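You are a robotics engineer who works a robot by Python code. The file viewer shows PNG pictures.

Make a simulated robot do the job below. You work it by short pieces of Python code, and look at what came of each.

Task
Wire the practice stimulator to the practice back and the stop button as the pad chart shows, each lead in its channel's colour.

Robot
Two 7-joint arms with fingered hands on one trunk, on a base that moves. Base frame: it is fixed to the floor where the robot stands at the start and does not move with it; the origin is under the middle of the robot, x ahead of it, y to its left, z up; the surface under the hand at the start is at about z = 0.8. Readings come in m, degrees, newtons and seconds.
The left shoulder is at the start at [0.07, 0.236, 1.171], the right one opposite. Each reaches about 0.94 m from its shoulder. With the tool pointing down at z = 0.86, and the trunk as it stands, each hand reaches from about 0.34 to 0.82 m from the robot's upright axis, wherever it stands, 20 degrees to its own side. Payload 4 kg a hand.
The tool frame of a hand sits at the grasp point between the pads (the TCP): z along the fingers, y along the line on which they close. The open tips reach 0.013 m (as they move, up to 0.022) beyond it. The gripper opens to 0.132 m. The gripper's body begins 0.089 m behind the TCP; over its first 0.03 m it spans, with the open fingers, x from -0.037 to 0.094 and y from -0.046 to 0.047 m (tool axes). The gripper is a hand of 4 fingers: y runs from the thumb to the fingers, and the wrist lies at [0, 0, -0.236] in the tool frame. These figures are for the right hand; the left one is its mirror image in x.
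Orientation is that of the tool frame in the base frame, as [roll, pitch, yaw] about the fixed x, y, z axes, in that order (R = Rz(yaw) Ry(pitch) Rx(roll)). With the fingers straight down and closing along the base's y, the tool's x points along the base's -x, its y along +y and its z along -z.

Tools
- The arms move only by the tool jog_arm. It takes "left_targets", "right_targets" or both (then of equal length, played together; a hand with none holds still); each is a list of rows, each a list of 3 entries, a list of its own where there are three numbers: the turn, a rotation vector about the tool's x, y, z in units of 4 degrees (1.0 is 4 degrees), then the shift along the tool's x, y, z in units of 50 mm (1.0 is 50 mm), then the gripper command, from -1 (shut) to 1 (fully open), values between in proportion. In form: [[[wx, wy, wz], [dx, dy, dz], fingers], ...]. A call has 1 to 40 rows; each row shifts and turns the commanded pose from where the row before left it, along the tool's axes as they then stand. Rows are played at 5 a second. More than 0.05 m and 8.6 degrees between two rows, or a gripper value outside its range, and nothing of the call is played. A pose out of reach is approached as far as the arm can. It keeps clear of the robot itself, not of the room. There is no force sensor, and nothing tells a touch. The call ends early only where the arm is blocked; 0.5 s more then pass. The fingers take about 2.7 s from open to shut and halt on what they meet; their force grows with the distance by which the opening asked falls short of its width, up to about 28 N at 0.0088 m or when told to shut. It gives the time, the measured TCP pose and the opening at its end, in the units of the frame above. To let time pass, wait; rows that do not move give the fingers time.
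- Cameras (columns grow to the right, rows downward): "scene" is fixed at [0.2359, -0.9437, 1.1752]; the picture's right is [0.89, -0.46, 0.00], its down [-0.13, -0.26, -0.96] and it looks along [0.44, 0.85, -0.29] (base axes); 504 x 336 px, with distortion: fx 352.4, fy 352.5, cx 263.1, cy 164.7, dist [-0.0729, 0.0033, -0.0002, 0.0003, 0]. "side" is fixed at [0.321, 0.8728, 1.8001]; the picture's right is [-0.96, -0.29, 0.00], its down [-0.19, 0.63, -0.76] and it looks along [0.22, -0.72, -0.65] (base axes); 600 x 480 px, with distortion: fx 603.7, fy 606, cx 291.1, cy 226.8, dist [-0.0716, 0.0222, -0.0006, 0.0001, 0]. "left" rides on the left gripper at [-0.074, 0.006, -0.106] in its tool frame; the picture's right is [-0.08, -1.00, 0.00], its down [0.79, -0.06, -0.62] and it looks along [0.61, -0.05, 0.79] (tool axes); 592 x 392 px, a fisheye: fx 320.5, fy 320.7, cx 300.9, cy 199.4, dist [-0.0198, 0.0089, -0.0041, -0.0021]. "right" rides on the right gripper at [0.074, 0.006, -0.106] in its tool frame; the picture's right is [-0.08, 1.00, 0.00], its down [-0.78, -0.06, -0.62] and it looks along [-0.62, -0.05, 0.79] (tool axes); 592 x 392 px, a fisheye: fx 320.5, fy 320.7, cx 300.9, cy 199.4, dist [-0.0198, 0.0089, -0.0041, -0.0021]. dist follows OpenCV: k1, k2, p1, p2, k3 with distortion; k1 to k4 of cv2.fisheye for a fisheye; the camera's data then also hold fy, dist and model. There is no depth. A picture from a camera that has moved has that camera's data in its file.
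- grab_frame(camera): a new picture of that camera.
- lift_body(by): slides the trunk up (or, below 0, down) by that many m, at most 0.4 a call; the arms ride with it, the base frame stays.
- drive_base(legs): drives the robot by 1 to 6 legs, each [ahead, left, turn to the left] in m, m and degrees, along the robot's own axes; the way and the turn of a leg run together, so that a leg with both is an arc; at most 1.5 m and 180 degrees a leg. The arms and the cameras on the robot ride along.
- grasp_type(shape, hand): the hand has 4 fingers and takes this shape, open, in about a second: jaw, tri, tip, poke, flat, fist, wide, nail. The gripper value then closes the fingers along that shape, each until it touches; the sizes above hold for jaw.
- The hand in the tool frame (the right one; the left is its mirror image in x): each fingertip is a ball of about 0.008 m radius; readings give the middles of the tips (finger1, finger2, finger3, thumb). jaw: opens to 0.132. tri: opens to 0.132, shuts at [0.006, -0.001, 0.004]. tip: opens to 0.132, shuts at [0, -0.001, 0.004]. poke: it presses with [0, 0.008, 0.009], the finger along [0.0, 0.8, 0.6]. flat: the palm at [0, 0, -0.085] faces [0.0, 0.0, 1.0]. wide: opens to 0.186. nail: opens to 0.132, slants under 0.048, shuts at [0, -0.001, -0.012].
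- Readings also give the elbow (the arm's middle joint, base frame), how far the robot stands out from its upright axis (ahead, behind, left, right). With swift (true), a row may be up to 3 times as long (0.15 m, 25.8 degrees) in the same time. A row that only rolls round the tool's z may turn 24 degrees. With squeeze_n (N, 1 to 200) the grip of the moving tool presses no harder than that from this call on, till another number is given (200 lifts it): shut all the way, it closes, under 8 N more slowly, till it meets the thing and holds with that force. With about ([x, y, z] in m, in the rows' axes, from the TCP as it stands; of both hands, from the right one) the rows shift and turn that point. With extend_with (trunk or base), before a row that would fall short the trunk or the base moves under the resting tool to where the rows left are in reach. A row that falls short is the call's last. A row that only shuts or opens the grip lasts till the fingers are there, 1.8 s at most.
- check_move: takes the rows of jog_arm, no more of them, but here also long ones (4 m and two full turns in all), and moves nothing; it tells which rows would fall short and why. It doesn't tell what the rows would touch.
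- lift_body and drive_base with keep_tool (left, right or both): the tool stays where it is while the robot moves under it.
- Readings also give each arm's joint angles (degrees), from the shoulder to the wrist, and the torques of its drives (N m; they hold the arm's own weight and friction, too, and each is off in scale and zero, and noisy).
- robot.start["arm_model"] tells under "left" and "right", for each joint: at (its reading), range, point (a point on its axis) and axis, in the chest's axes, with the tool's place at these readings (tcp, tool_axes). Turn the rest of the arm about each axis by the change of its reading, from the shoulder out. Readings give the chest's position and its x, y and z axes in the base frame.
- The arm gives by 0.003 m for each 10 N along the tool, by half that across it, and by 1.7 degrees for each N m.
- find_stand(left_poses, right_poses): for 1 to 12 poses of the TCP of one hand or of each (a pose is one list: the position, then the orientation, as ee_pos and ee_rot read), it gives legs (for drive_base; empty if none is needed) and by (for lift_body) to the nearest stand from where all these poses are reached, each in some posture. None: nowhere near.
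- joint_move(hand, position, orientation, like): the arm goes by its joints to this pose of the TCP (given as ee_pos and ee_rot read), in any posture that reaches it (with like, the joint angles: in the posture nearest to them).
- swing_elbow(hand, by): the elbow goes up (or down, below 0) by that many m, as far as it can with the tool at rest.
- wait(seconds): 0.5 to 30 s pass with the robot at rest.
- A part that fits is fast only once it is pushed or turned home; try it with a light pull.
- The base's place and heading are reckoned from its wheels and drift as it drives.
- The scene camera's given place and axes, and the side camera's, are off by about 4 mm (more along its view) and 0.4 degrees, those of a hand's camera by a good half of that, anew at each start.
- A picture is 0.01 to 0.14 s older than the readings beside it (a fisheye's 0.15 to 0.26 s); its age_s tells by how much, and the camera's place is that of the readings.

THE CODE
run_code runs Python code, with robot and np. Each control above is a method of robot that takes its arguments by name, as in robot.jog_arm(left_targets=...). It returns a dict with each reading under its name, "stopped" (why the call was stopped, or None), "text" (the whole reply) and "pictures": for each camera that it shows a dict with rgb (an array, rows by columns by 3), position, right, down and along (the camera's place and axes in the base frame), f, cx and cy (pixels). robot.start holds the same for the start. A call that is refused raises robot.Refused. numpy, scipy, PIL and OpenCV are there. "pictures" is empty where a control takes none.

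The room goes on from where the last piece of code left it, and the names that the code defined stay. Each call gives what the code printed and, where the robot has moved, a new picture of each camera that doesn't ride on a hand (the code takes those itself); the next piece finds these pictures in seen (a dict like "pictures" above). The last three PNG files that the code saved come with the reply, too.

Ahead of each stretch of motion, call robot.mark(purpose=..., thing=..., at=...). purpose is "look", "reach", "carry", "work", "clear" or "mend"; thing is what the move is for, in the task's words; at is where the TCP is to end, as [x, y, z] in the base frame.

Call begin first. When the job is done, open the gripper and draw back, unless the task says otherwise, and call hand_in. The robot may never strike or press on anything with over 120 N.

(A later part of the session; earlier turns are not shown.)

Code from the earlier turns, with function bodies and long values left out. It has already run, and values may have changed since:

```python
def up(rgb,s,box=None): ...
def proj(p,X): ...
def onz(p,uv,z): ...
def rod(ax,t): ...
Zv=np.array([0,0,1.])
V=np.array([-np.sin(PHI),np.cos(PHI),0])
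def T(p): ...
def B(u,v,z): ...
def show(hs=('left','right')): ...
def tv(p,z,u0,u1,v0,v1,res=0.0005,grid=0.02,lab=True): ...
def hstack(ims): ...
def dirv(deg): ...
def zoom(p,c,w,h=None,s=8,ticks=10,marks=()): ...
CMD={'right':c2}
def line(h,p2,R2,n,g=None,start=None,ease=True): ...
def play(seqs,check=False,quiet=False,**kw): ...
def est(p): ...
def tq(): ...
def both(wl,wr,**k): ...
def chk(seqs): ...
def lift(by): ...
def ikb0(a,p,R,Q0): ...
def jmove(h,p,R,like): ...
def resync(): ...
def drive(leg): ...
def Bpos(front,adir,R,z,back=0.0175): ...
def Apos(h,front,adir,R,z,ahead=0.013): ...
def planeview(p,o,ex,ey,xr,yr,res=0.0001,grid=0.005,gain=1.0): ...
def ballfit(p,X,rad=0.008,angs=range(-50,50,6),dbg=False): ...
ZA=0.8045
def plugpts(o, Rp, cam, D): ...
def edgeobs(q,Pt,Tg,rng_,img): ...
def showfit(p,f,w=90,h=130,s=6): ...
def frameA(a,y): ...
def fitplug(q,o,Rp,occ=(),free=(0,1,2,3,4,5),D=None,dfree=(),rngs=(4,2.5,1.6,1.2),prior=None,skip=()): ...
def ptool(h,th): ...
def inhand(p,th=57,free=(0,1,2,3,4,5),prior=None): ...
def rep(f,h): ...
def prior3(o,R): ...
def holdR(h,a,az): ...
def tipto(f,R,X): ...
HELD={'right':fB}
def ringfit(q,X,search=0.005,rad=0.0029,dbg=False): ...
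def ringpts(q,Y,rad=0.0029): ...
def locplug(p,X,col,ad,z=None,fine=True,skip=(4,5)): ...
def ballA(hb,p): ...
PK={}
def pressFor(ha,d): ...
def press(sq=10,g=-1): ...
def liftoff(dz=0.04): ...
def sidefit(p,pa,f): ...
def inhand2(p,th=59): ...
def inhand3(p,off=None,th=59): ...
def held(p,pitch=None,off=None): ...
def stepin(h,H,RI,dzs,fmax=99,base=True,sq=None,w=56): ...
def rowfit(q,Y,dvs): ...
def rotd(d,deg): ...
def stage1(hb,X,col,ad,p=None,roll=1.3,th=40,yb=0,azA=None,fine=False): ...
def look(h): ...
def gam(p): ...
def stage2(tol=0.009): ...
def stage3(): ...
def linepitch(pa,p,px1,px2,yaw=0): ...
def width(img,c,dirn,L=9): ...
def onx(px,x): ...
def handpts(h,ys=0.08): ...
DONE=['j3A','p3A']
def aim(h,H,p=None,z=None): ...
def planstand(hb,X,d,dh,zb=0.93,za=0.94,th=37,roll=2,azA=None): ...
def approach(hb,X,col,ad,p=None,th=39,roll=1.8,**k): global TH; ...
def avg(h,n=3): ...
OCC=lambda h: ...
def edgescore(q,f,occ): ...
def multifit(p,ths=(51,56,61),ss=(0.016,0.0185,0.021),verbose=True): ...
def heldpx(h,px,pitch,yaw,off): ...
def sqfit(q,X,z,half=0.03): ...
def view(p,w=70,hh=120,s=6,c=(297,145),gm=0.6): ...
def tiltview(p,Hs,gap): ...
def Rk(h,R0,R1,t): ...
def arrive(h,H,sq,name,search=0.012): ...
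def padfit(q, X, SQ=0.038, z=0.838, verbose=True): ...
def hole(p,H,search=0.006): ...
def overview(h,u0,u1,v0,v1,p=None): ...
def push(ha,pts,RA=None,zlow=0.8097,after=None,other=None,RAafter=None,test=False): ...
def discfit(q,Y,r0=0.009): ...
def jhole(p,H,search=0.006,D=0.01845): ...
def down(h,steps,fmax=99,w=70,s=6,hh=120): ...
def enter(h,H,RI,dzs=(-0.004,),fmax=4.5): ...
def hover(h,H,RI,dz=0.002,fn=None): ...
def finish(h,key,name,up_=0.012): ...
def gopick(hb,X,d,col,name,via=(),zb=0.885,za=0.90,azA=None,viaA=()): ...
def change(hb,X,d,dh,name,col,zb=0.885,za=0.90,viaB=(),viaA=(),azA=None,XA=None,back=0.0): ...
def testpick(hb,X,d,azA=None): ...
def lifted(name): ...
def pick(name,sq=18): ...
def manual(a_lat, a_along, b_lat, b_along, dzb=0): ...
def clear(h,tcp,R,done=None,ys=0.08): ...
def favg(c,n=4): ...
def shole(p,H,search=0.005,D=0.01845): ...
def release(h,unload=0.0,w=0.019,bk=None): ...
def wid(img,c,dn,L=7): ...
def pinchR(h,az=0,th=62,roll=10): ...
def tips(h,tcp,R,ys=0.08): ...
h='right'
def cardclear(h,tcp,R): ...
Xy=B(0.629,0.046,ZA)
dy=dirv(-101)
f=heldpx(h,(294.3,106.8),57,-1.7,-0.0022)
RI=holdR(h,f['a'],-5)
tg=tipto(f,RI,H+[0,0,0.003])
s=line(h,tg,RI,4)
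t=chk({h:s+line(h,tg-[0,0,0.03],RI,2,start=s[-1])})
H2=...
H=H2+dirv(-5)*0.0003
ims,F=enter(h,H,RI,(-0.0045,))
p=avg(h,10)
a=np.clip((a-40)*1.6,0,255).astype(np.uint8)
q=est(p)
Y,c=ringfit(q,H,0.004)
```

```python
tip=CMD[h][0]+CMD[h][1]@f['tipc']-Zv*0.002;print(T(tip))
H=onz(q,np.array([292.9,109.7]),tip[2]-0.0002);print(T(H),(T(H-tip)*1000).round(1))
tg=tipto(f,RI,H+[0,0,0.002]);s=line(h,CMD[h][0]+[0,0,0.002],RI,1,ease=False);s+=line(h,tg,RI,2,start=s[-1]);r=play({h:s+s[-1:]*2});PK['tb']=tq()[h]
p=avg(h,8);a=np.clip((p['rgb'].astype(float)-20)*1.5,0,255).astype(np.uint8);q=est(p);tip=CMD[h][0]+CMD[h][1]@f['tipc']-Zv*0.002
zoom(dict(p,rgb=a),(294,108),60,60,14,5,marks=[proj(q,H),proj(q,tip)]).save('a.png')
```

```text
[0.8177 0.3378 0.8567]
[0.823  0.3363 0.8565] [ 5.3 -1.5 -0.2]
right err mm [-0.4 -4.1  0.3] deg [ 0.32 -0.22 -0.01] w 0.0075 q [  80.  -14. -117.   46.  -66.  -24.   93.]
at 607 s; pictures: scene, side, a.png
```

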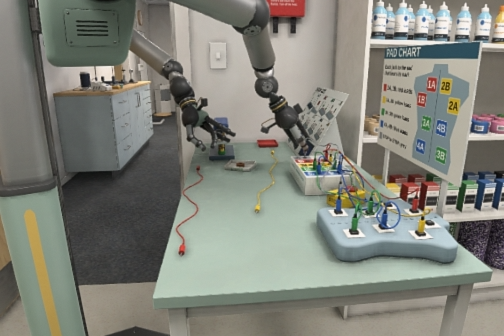

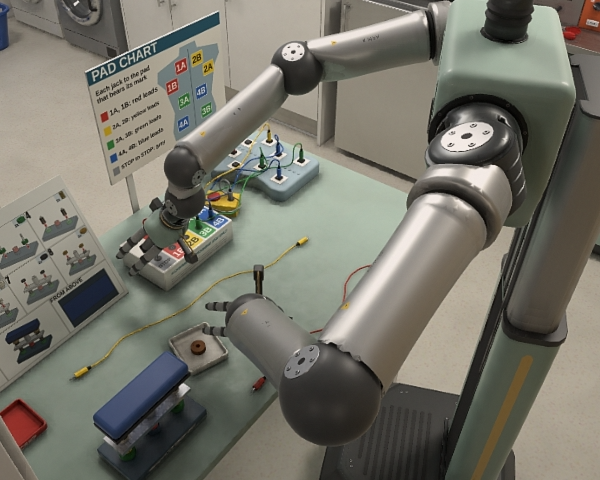

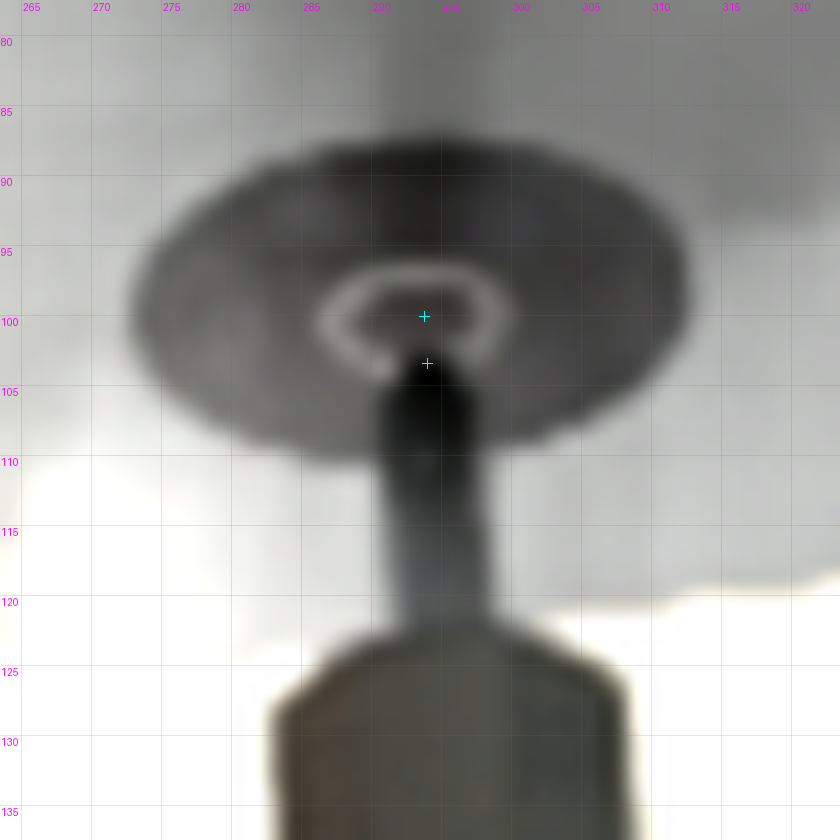

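```python
H=H-V*0.0002+dirv(-5)*0.0004
ims,F=enter(h,H,RI,(-0.004,));p=avg(h,6);a=np.clip((p['rgb'].astype(float)-20)*1.5,0,255).astype(np.uint8);hstack(ims+[zoom(dict(p,rgb=a),(294,112),50,50,14,5)]).save('a.png')
```

```text
-0.004 [0.1 0.8 2. ] [ 0.3 -3.8  0. ] 0.0074
at 608 s; pictures: scene, side, a.png
```

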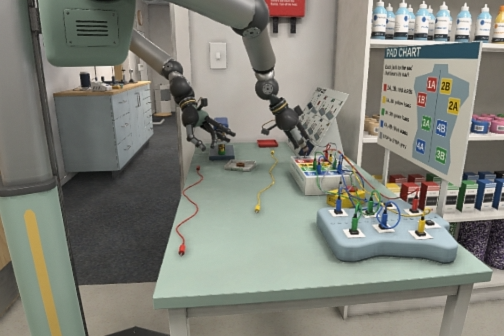

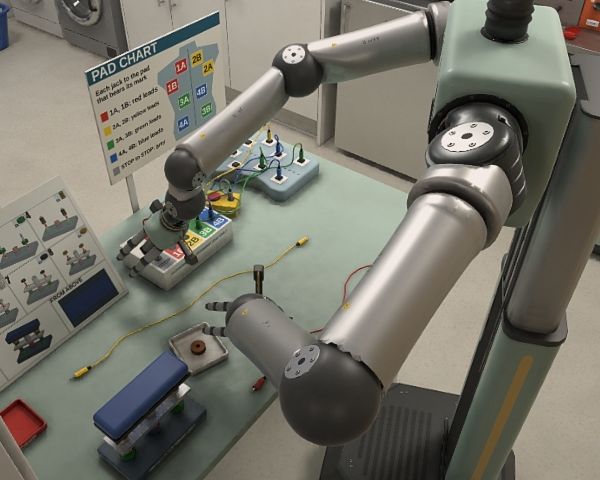

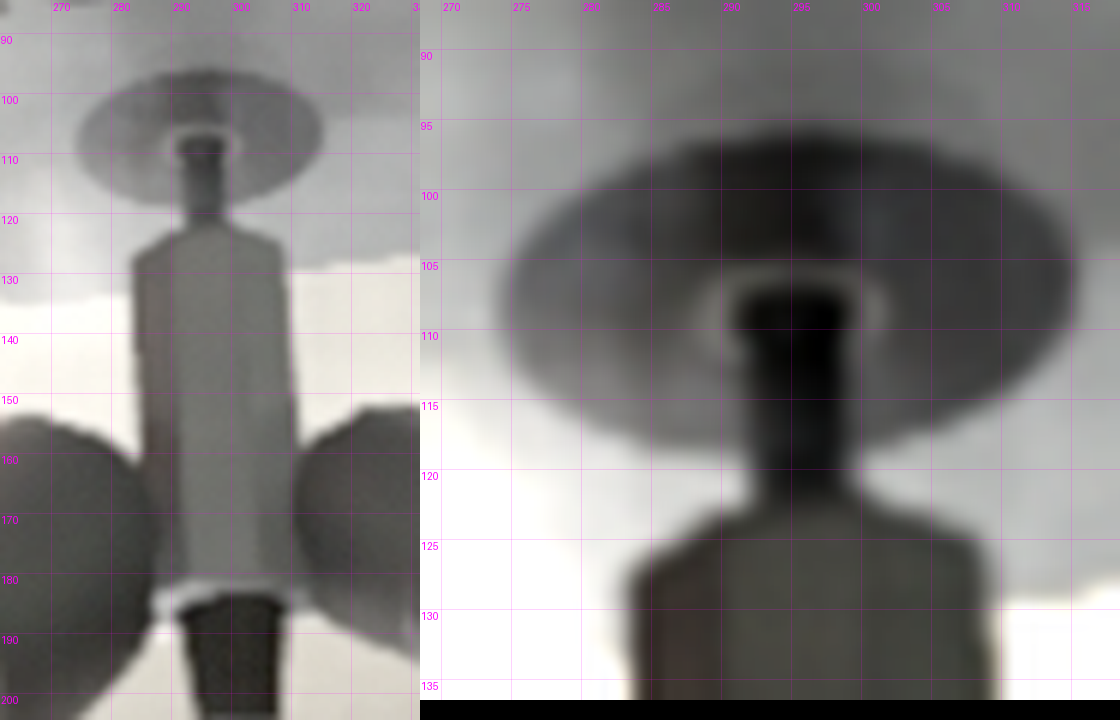

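```python
ims,F=down(h,[-dirv(-5)*0.001-Zv*0.008,0.005],fmax=11);hstack(ims).save('a.png')
```

```text
[-0.0009  0.0004 -0.008 ] [ 0.3 -0.8  8.1] [ 0.  -4.4  3.3] 0.0081
0.005 [ 0.5 -1.1  8.7] [ 1.5 -3.4  3.1] 0.0081
at 610 s; pictures: scene, side, a.png
```

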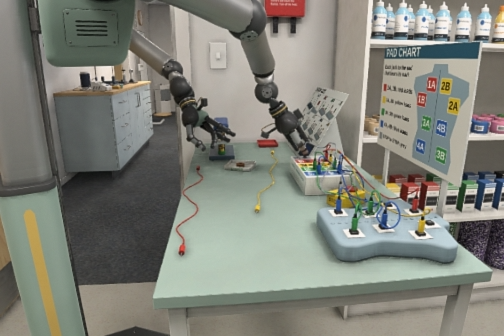

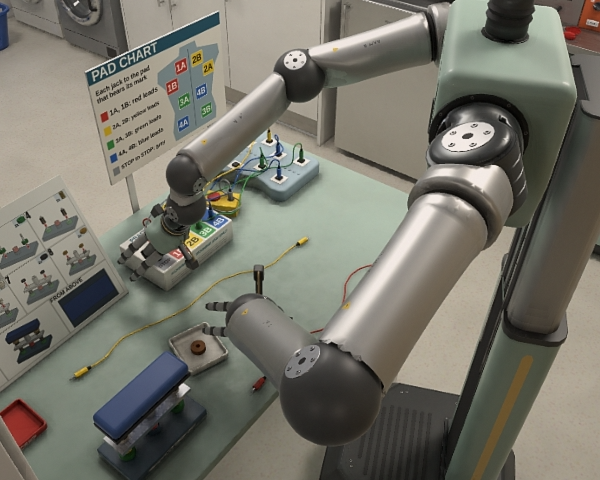

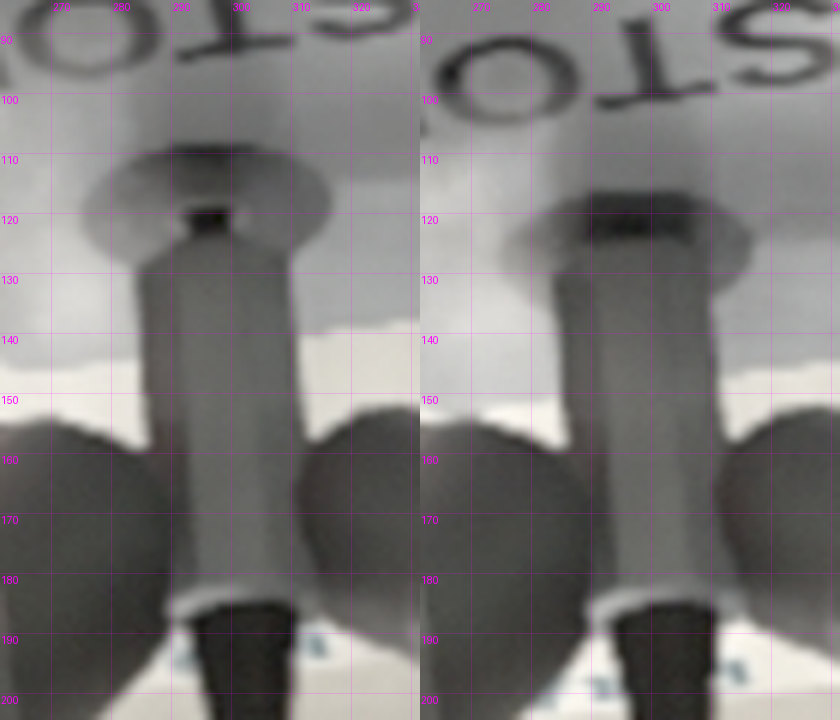

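```python
ims,F=down(h,[0.004,0.002,0.002],fmax=15);hstack(ims).save('a.png')
```

```text
0.004 [-0.3 -2.5 14.9] [ 0.4 -3.1  6.5] 0.0082
0.002 [ 0.5 -2.8 19.3] [ 0.4 -3.2  8.1] 0.0083
at 611 s; pictures: scene, side, a.png
```

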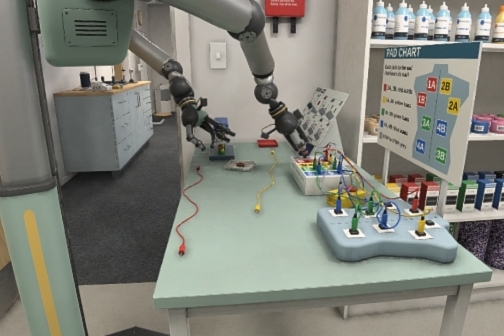

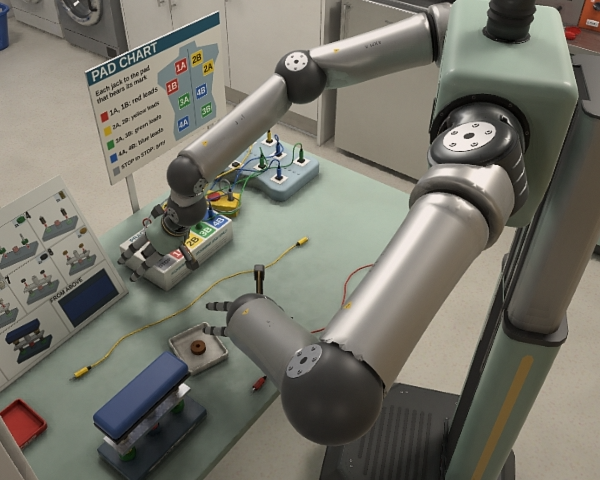

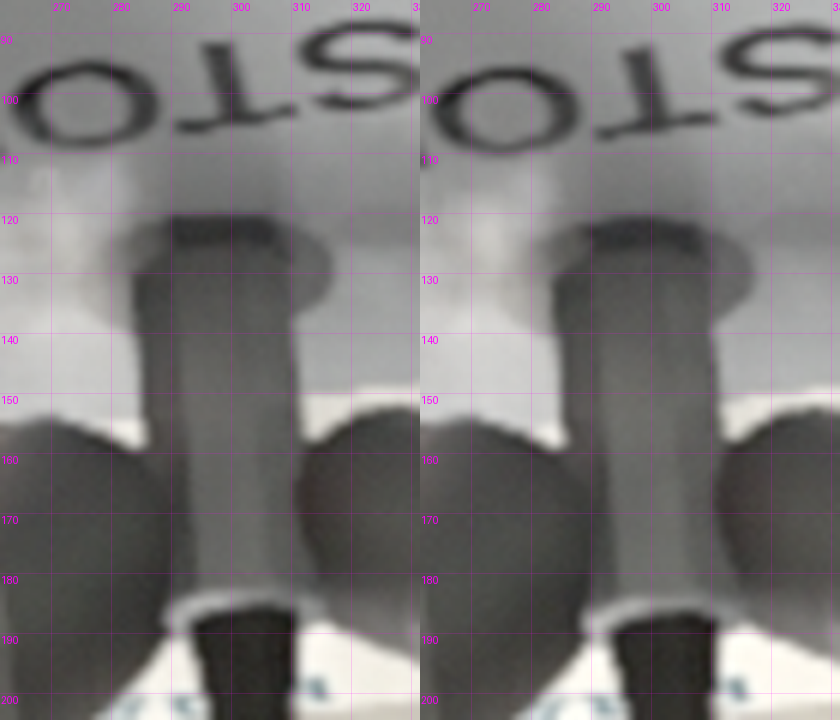

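```python
finish(h,'jS','grey lead',0.012);print(DONE)
p=look(h);up(gam(p)['rgb'],2).save('c.png');show()
```

```text
-0.012 [ 2.8  0.6 -4. ] [-1.  -4.9 -2.1] 0.0081
['j3A', 'p3A', 'j4A', 'p4A', 'p2A', 'j2A', 'j1A', 'p1A', 'p4B', 'j4B', 'pS', 'j3B', 'p3B', 'jS']
left uvz [0.4941 0.3595 0.9027] rot [177.1, 39.3, 102.9] w 0.0169 q [68.0, 72.2, -109.4, 122.0, -24.5, -2.4, 136.2]
right uvz [0.8004 0.3324 0.9408] rot [178.2, 33.2, 153.4] w 0.0189 q [84.2, -11.7, -111.9, 55.0, -72.5, -26.3, 98.0]
t 615.1 base [0.206, -0.0273, 2.3] chest [0.204  0.0495 1.3544]
at 615 s; pictures: scene, side, a.png, b.png, c.png
```

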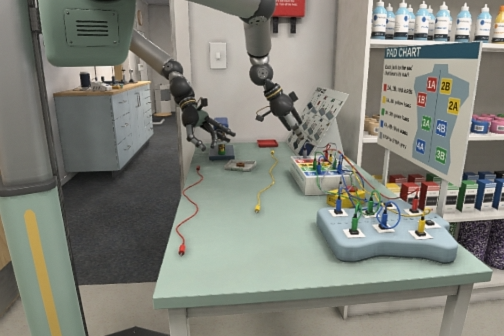

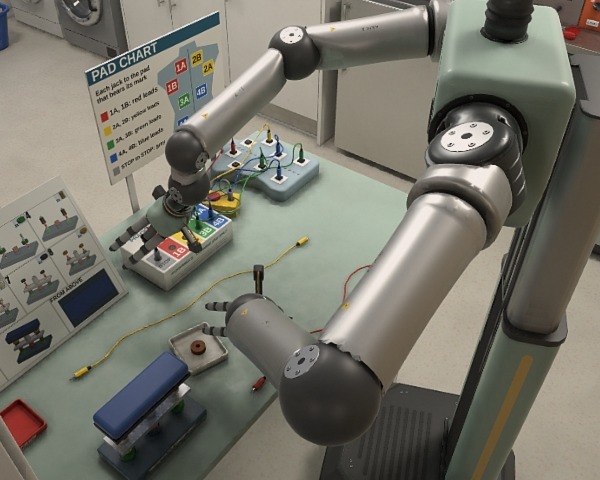

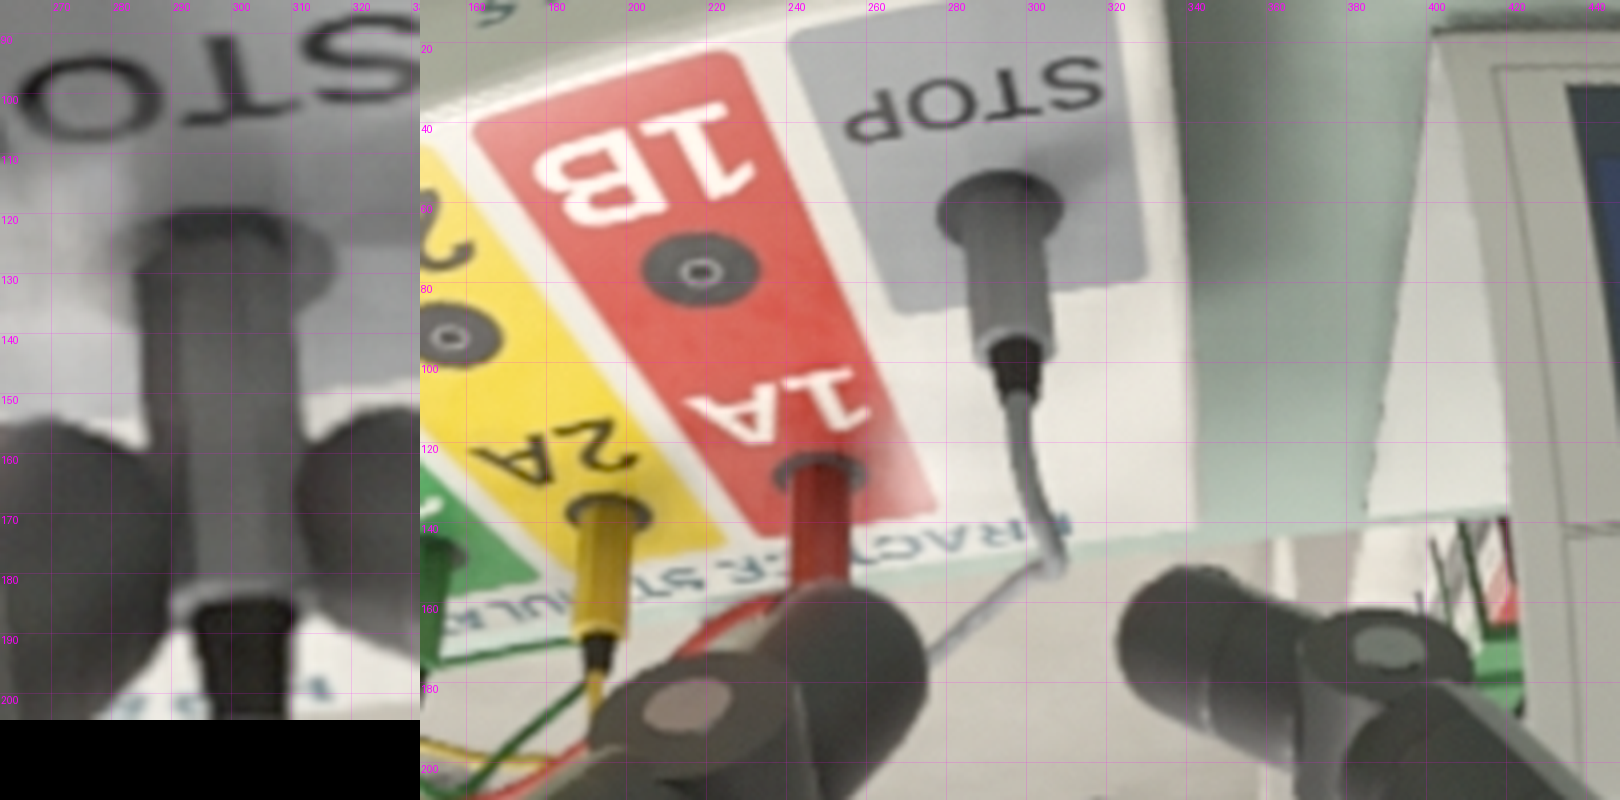

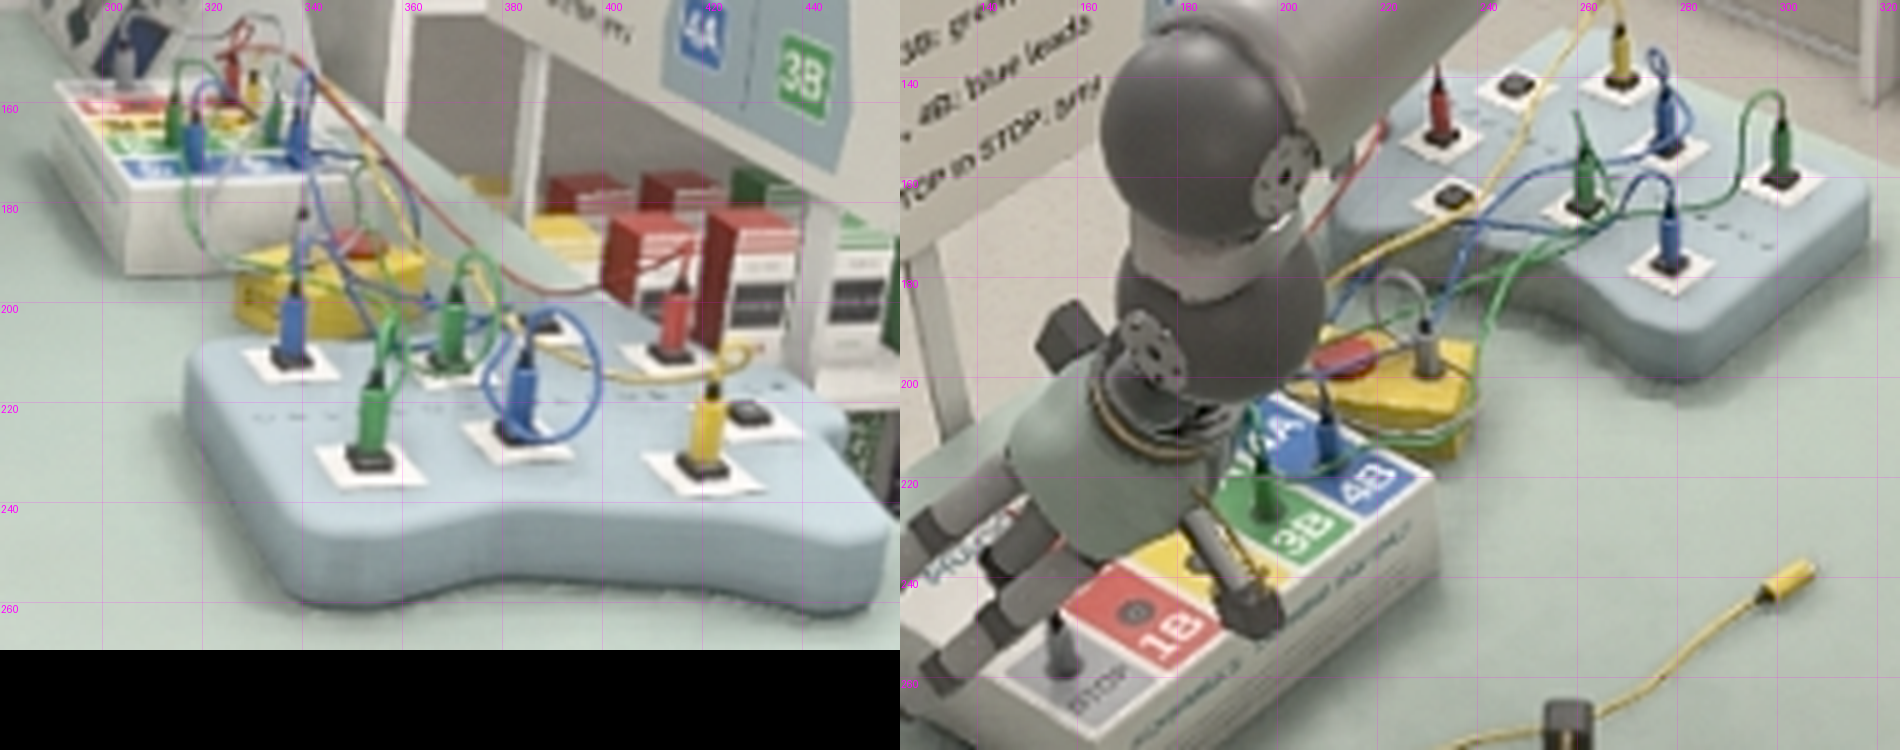

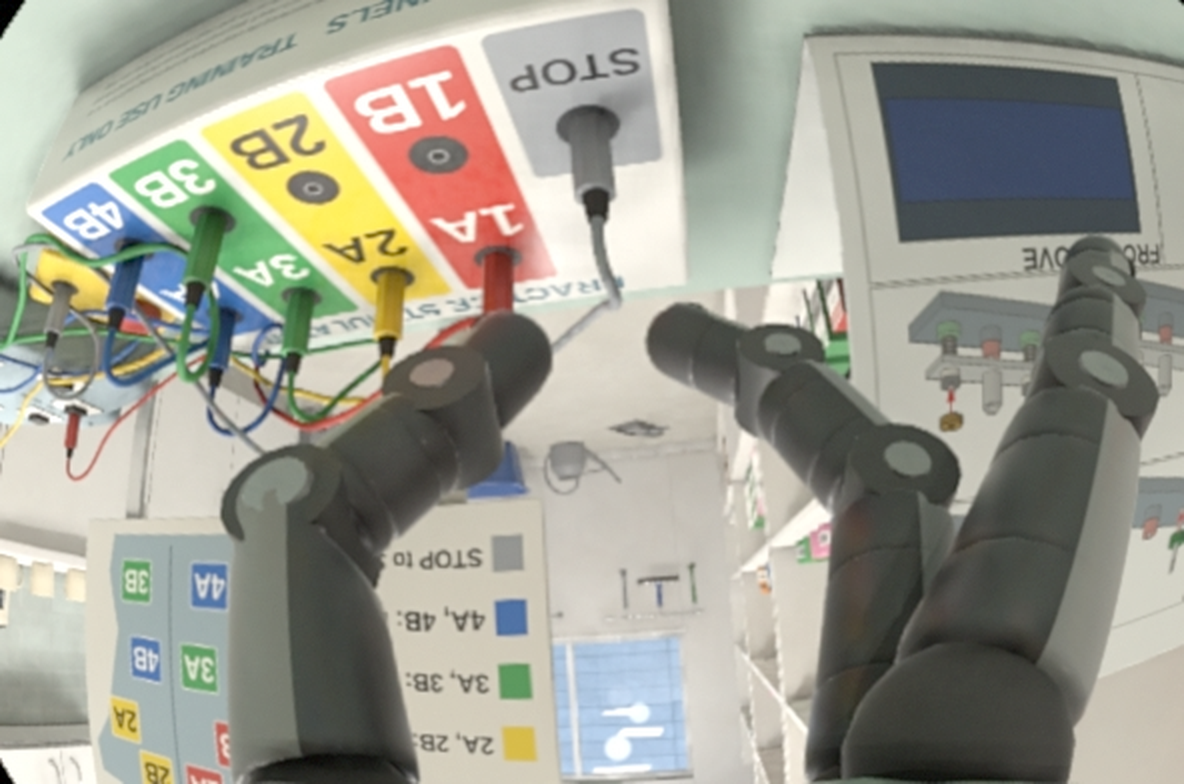

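```python
res=change('left',Xy,dy,-46,'yellow lead 2B','y',zb=0.90,za=0.90,viaA=[(B(0.73,0.305,0.97),0.25)]);show()
```

```text
pre B [0.4948 0.359  0.9035] A [0.6021 0.2512 0.9351]
8 every row is in reach
left err mm [-0.8  0.4 -0.7] deg [-0.49 -0.33  0.1 ] w 0.0169 q [  68.   72. -109.  122.  -25.   -2.  136.]
right err mm [ 1.2 -1.4 -0.9] deg [-0.06  0.2   0.02] w 0.0189 q [  97.  -20. -126.  103.  -79.  -22.  108.]
resync [-1.7 -3.8 -1.5] [-0.31 -0.08]
base [0.2035 0.0478 0.    ] -24.5
None
 plug [0.6315 0.032  0.8045] dir -109.8 size [11.9 13.1] rms None
left uvz [0.6302 0.0423 0.9026] rot [177.1, 39.1, 55.3] w 0.0169 q [68.2, 72.3, -109.4, 122.1, -24.7, -2.4, 136.3]
right uvz [ 0.6224 -0.1122  0.9331] rot [-157.6, 26.1, 157.2] w 0.0189 q [97.3, -19.8, -126.0, 102.7, -78.6, -21.8, 108.5]
t 620.2 base [0.2073, -0.0265, -45.0] chest [0.2065 0.0472 1.3548]
at 620 s; pictures: scene, side, a.png
```

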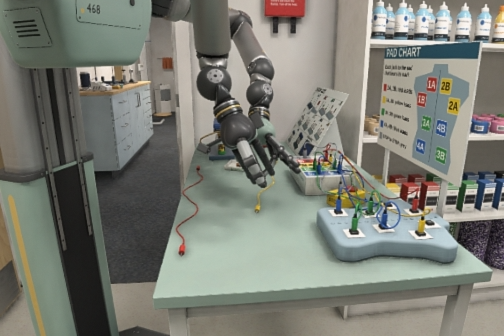

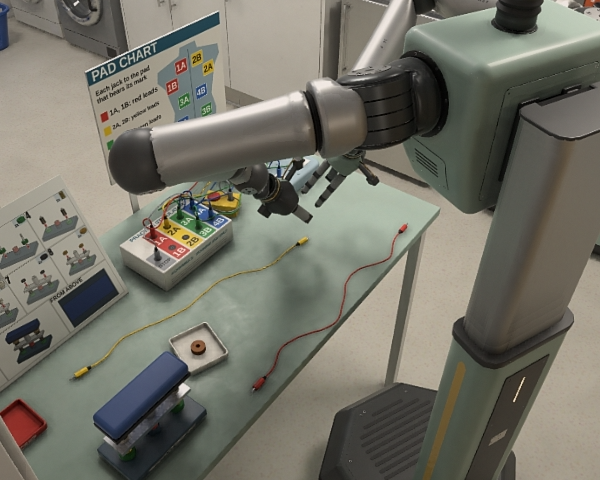

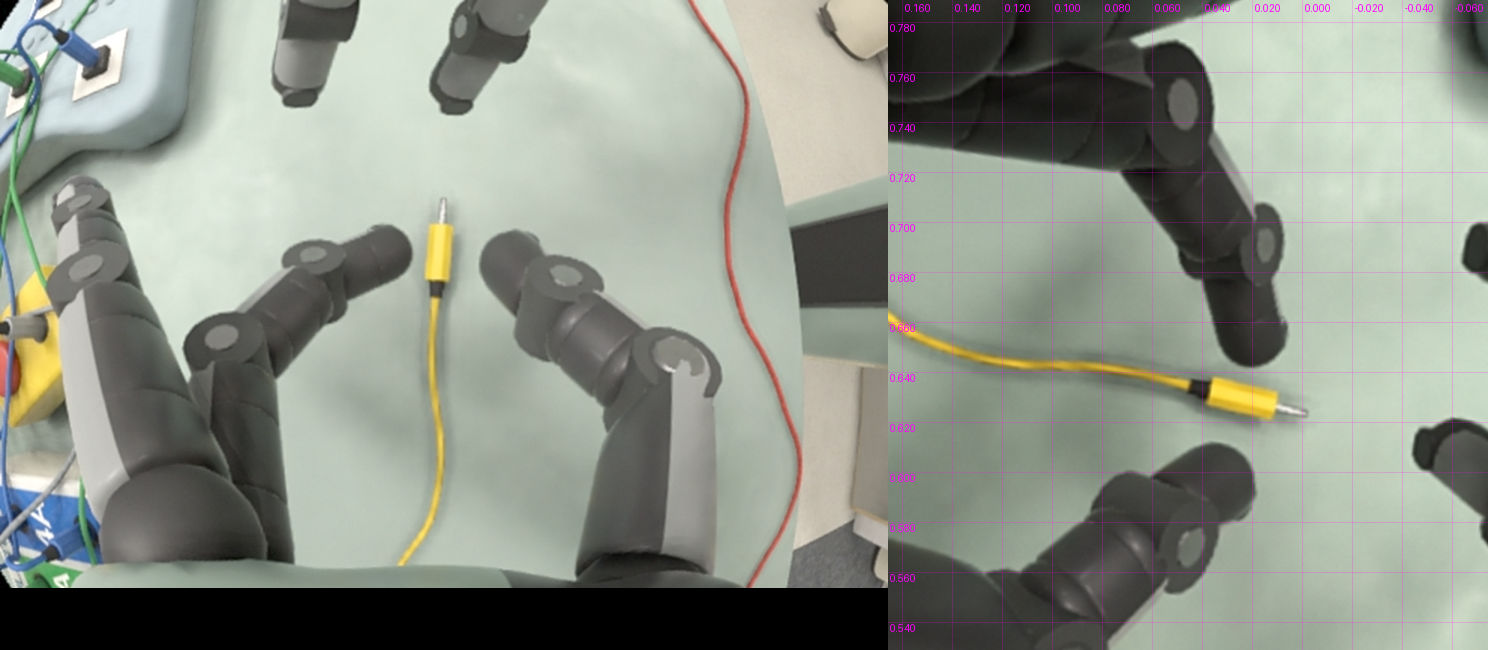

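```python
hb='left';p=avg(hb);C,d2,_=locplug(p,B(0.6295,0.0245,ZA),'y',dirv(-101),fine=False)
t=testpick(hb,C,d2);print(t)
if t.startswith('every'):
    robot.mark(purpose='reach',thing='yellow lead 2B',at=(C+[0,0,0.01]).round(3).tolist())
    ok=approach(hb,C,'y',d2,p);print(ok);show()
```

```text
plug [0.6298 0.0251 0.8045] dir -103.4 size [11.7 27.5] rms None
every row is in reach
 plug [0.6298 0.0251 0.8045] dir -103.5 size [11.7 27.5] rms None
 plug [0.6299 0.0333 0.8045] dir -101.8 size [12.3 24.8] rms 0.36
 ball off mm [-1.4 -2.3]
 F [-0.4 -0.5  5.4] dz [np.float64(0.2), np.float64(-1.0)]
 plug [0.6296 0.0341 0.8045] dir -101.9 size [12.1 27.4] rms 0.62
 ball off mm [-1.3 -2.7]
 corr B [-0.2  0.8  0. ] A [-0.1  2.7  0. ]
True
left uvz [0.6306 0.0425 0.8149] rot [177.5, 39.7, 54.6] w 0.0173 q [58.9, 63.5, -111.4, 108.4, -15.6, 0.8, 129.8]
right uvz [ 0.6286 -0.0924  0.8526] rot [-157.7, 26.2, 156.2] w 0.0189 q [81.9, -21.6, -129.5, 87.2, -78.5, -30.3, 101.9]
t 623.4 base [0.2074, -0.0265, -44.9] chest [0.206  0.0476 1.3552]
at 623 s; pictures: scene, side, a.png
```

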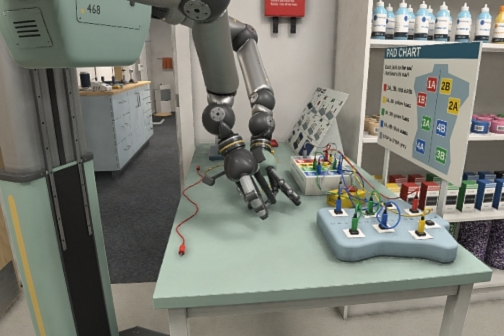

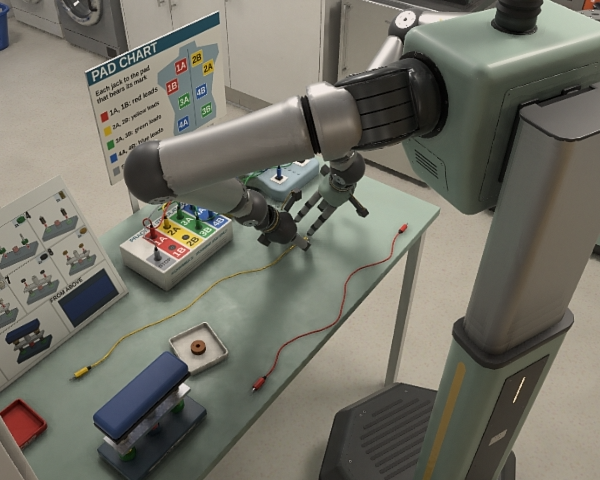

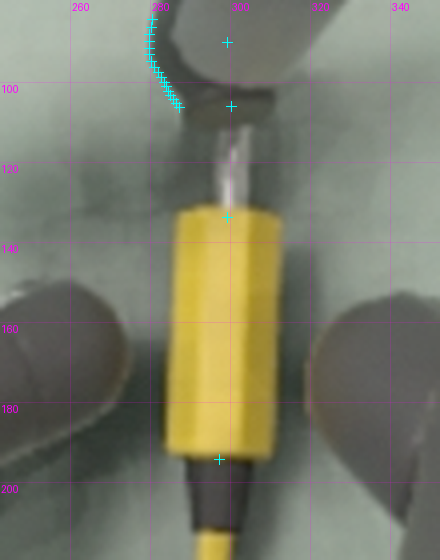

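```python
rt_=np.cross(PK['d'],Zv);PK['a']=PK['a']+rt_*0.0006;PK['b']=PK['b']+rt_*0.0003
pick('yellow lead 2B')
```

```text
right err mm [-0.5 -1.2 -1.2] deg [-0.39  0.16  0.18] w 0.0189 q [  81.  -22. -130.   86.  -78.  -31.  101.]
left err mm [ 1.2  1.2 -0.3] deg [-0.37 -0.33  0.13] w 0.0086 q [  59.   64. -111.  108.  -16.    1.  130.]
[[-0.0232, 0.0929, -0.0043], [0.0002, 0.0101, 0.0038], [0.0234, 0.0953, -0.0061], [0.0004, -0.0125, 0.0035]]
 s 19.6 off -1.1
pitch 59.0 yaw 2.5 pinch in plug frame mm [-18.6   0.2  -0.4] tip [-17.1   1.3  32.3] rms 0.24 sd [0.5 0.1 0.7 0.8 1.  0.2]
right err mm [ 0.5 -0.5 -1.4] deg [-0.04  0.03  0.13] w 0.0189 q [  91.  -22. -125.   96.  -82.  -24.  107.]
left err mm [ 0.8  1.2 -0.6] deg [-0.51 -0.03  0.22] w 0.008 q [  62.   67. -110.  114.  -19.   -1.  131.]
[[-0.0232, 0.0778, 0.0041], [0.0002, 0.0109, 0.0052], [0.0229, 0.0778, 0.0042], [0.0008, -0.0134, 0.0024]]
pitch 57.7 yaw -1.8 pinch in plug frame mm [-19.    0.2   0.4] tip [-17.3  -1.3  32.6] rms 0.24 sd [0.4 0.1 0.6 0.7 0.7 0.2]
pitch 59.5 yaw -2.1 pinch in plug frame mm [-18.5  -0.1   5. ] tip [-12.3  -1.9  35. ] rms 0.33 sd [0.2 0.3 1.2 1. ]
tipc [-0.0159 -0.0013  0.0317]
0.8 pitch 57.8 yaw -1.8 pinch in plug frame mm [-18.9   0.3   0.3] tip [-17.3  -1.3  32.5] rms 0.27 sd [0.4 0.1 0.6 0.7 0.6 0.2]
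0.8 pitch 57.9 yaw -1.8 pinch in plug frame mm [-18.9   0.3   0.2] tip [-17.3  -1.3  32.4] rms 0.23 sd [0.4 0.1 0.6 0.7 0.6 0.2]
0.8 pitch 57.8 yaw -1.8 pinch in plug frame mm [-18.9   0.3   0.3] tip [-17.3  -1.4  32.5] rms 0.28 sd [0.4 0.1 0.6 0.7 0.6 0.2]
0.659 pitch 47.2 yaw -1.6 pinch in plug frame mm [-19.7   0.6  -2.6] tip [-24.8  -1.2  27.4] rms 0.32 sd [0.3 0.2 0.8 1.  1.  0.3]
at 627 s; pictures: scene, side, a.png, b.png
```

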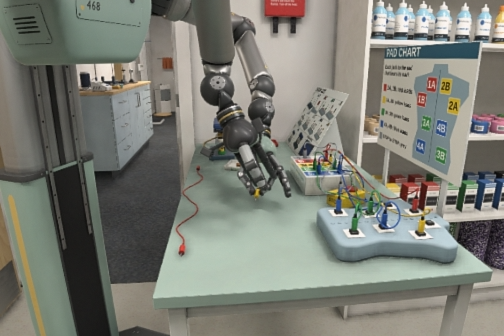

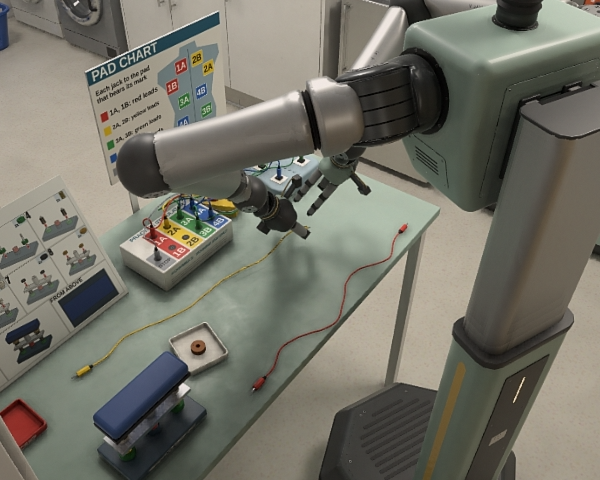

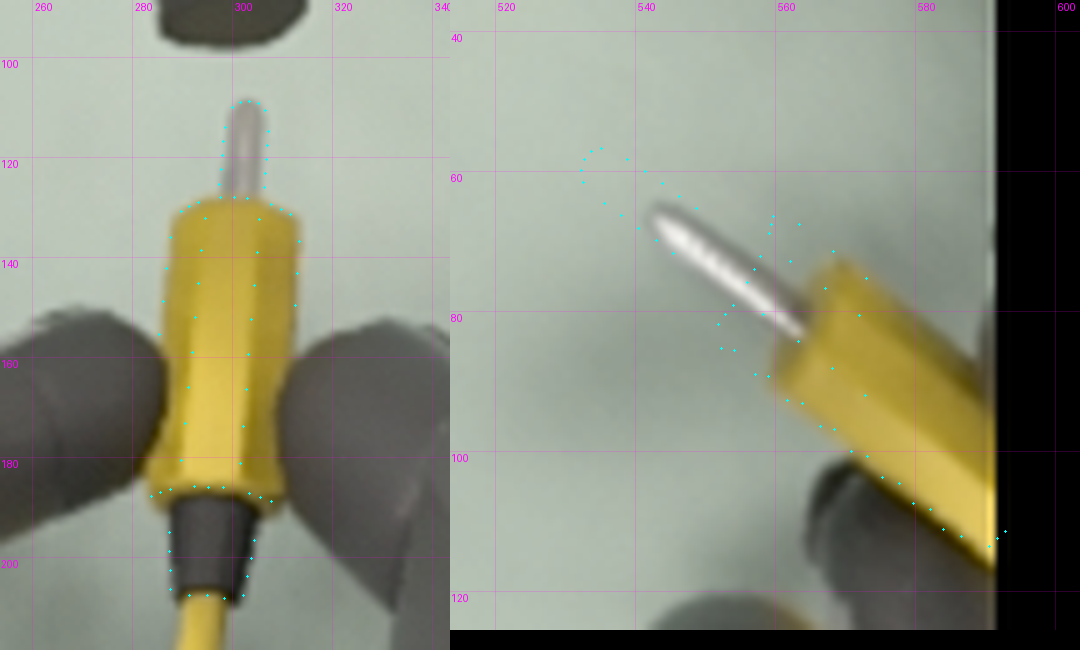

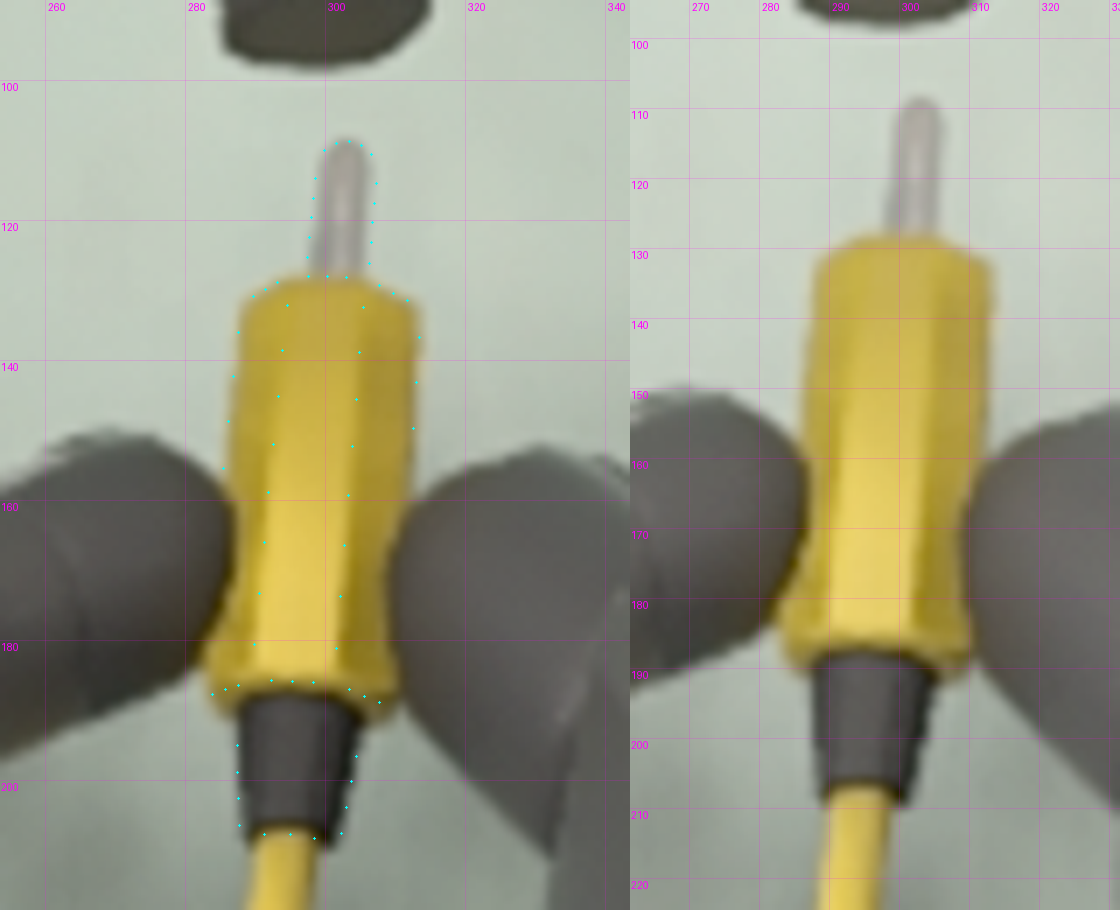

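```python
h='left';f=heldpx(h,(303.0,112.2),57.8,-1.8,-0.0012);HELD[h]=f
R0=CMD[h][1];Rd=rod(Zv,np.radians(5))@R0
wl=[(B(0.545,-0.07,0.865),R0),(B(0.52,-0.20,0.865),Rd),(B(0.52,-0.32,0.865),Rd)]
Rr=rod(Zv,np.radians(-30))@CMD['right'][1]
wr=[(B(0.60,-0.24,0.95),Rk('right',CMD['right'][1],Rr,0.3)),(B(0.585,-0.38,0.955),Rk('right',CMD['right'][1],Rr,0.7)),(B(0.58,-0.49,0.96),Rr)]
sq=both(wl,wr,vl=0.03);t=chk(sq);print(len(sq[h]),t)
def handgap(a,b):
    A=[(np.array([a[0]+a[1]@x for x in P_]),r_) for P_,r_ in handpts('left',0.1).values()];Bq=[(np.array([b[0]+b[1]@x for x in P_]),r_) for P_,r_ in handpts('right',0.103).values()]
    return min((np.linalg.norm(x[:,None]-y[None],axis=2)-rx[:,None]-ry[None]).min() for x,rx in A for y,ry in Bq)
print([round(handgap(a,b),3) for a,b in zip(sq['left'],sq['right'])])
if t.startswith('every'):
    robot.mark(purpose='carry',thing='yellow lead 2B',at=wl[-1][0].round(3).tolist())
    r=play({k:v+v[-1:] for k,v in sq.items()})
    sd=favg('side');tv(sd,0.804,0.40,1.0,-0.32,0.72,0.0008,0.05).save('b.png');p=look(h);hstack([up(gam(p)['rgb'],1.5),view(p,70,130,5,(297,160))]).save('a.png')
```

```text
tipc [-16.   -1.3  32.2]
16 every row is in reach
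[np.float64(0.026), np.float64(0.021), np.float64(0.02), np.float64(0.025), np.float64(0.025), np.float64(0.022), np.float64(0.023), np.float64(0.026), np.float64(0.03), np.float64(0.033), np.float64(0.036), np.float64(0.039), np.float64(0.041), np.float64(0.038), np.float64(0.036), np.float64(0.036)]
left err mm [-0.9 -0.6  0.4] deg [-0.24 -0.14  0.29] w 0.008 q [ 51.  11. -89.  90. -34. -31. 153.]
right err mm [-1.4 -0.4 -1.2] deg [-0.29 -0.03  0.25] w 0.0189 q [ 102.   32. -134.  105.  -70.  -27.   88.]
at 632 s; pictures: scene, side, b.png, a.png
```

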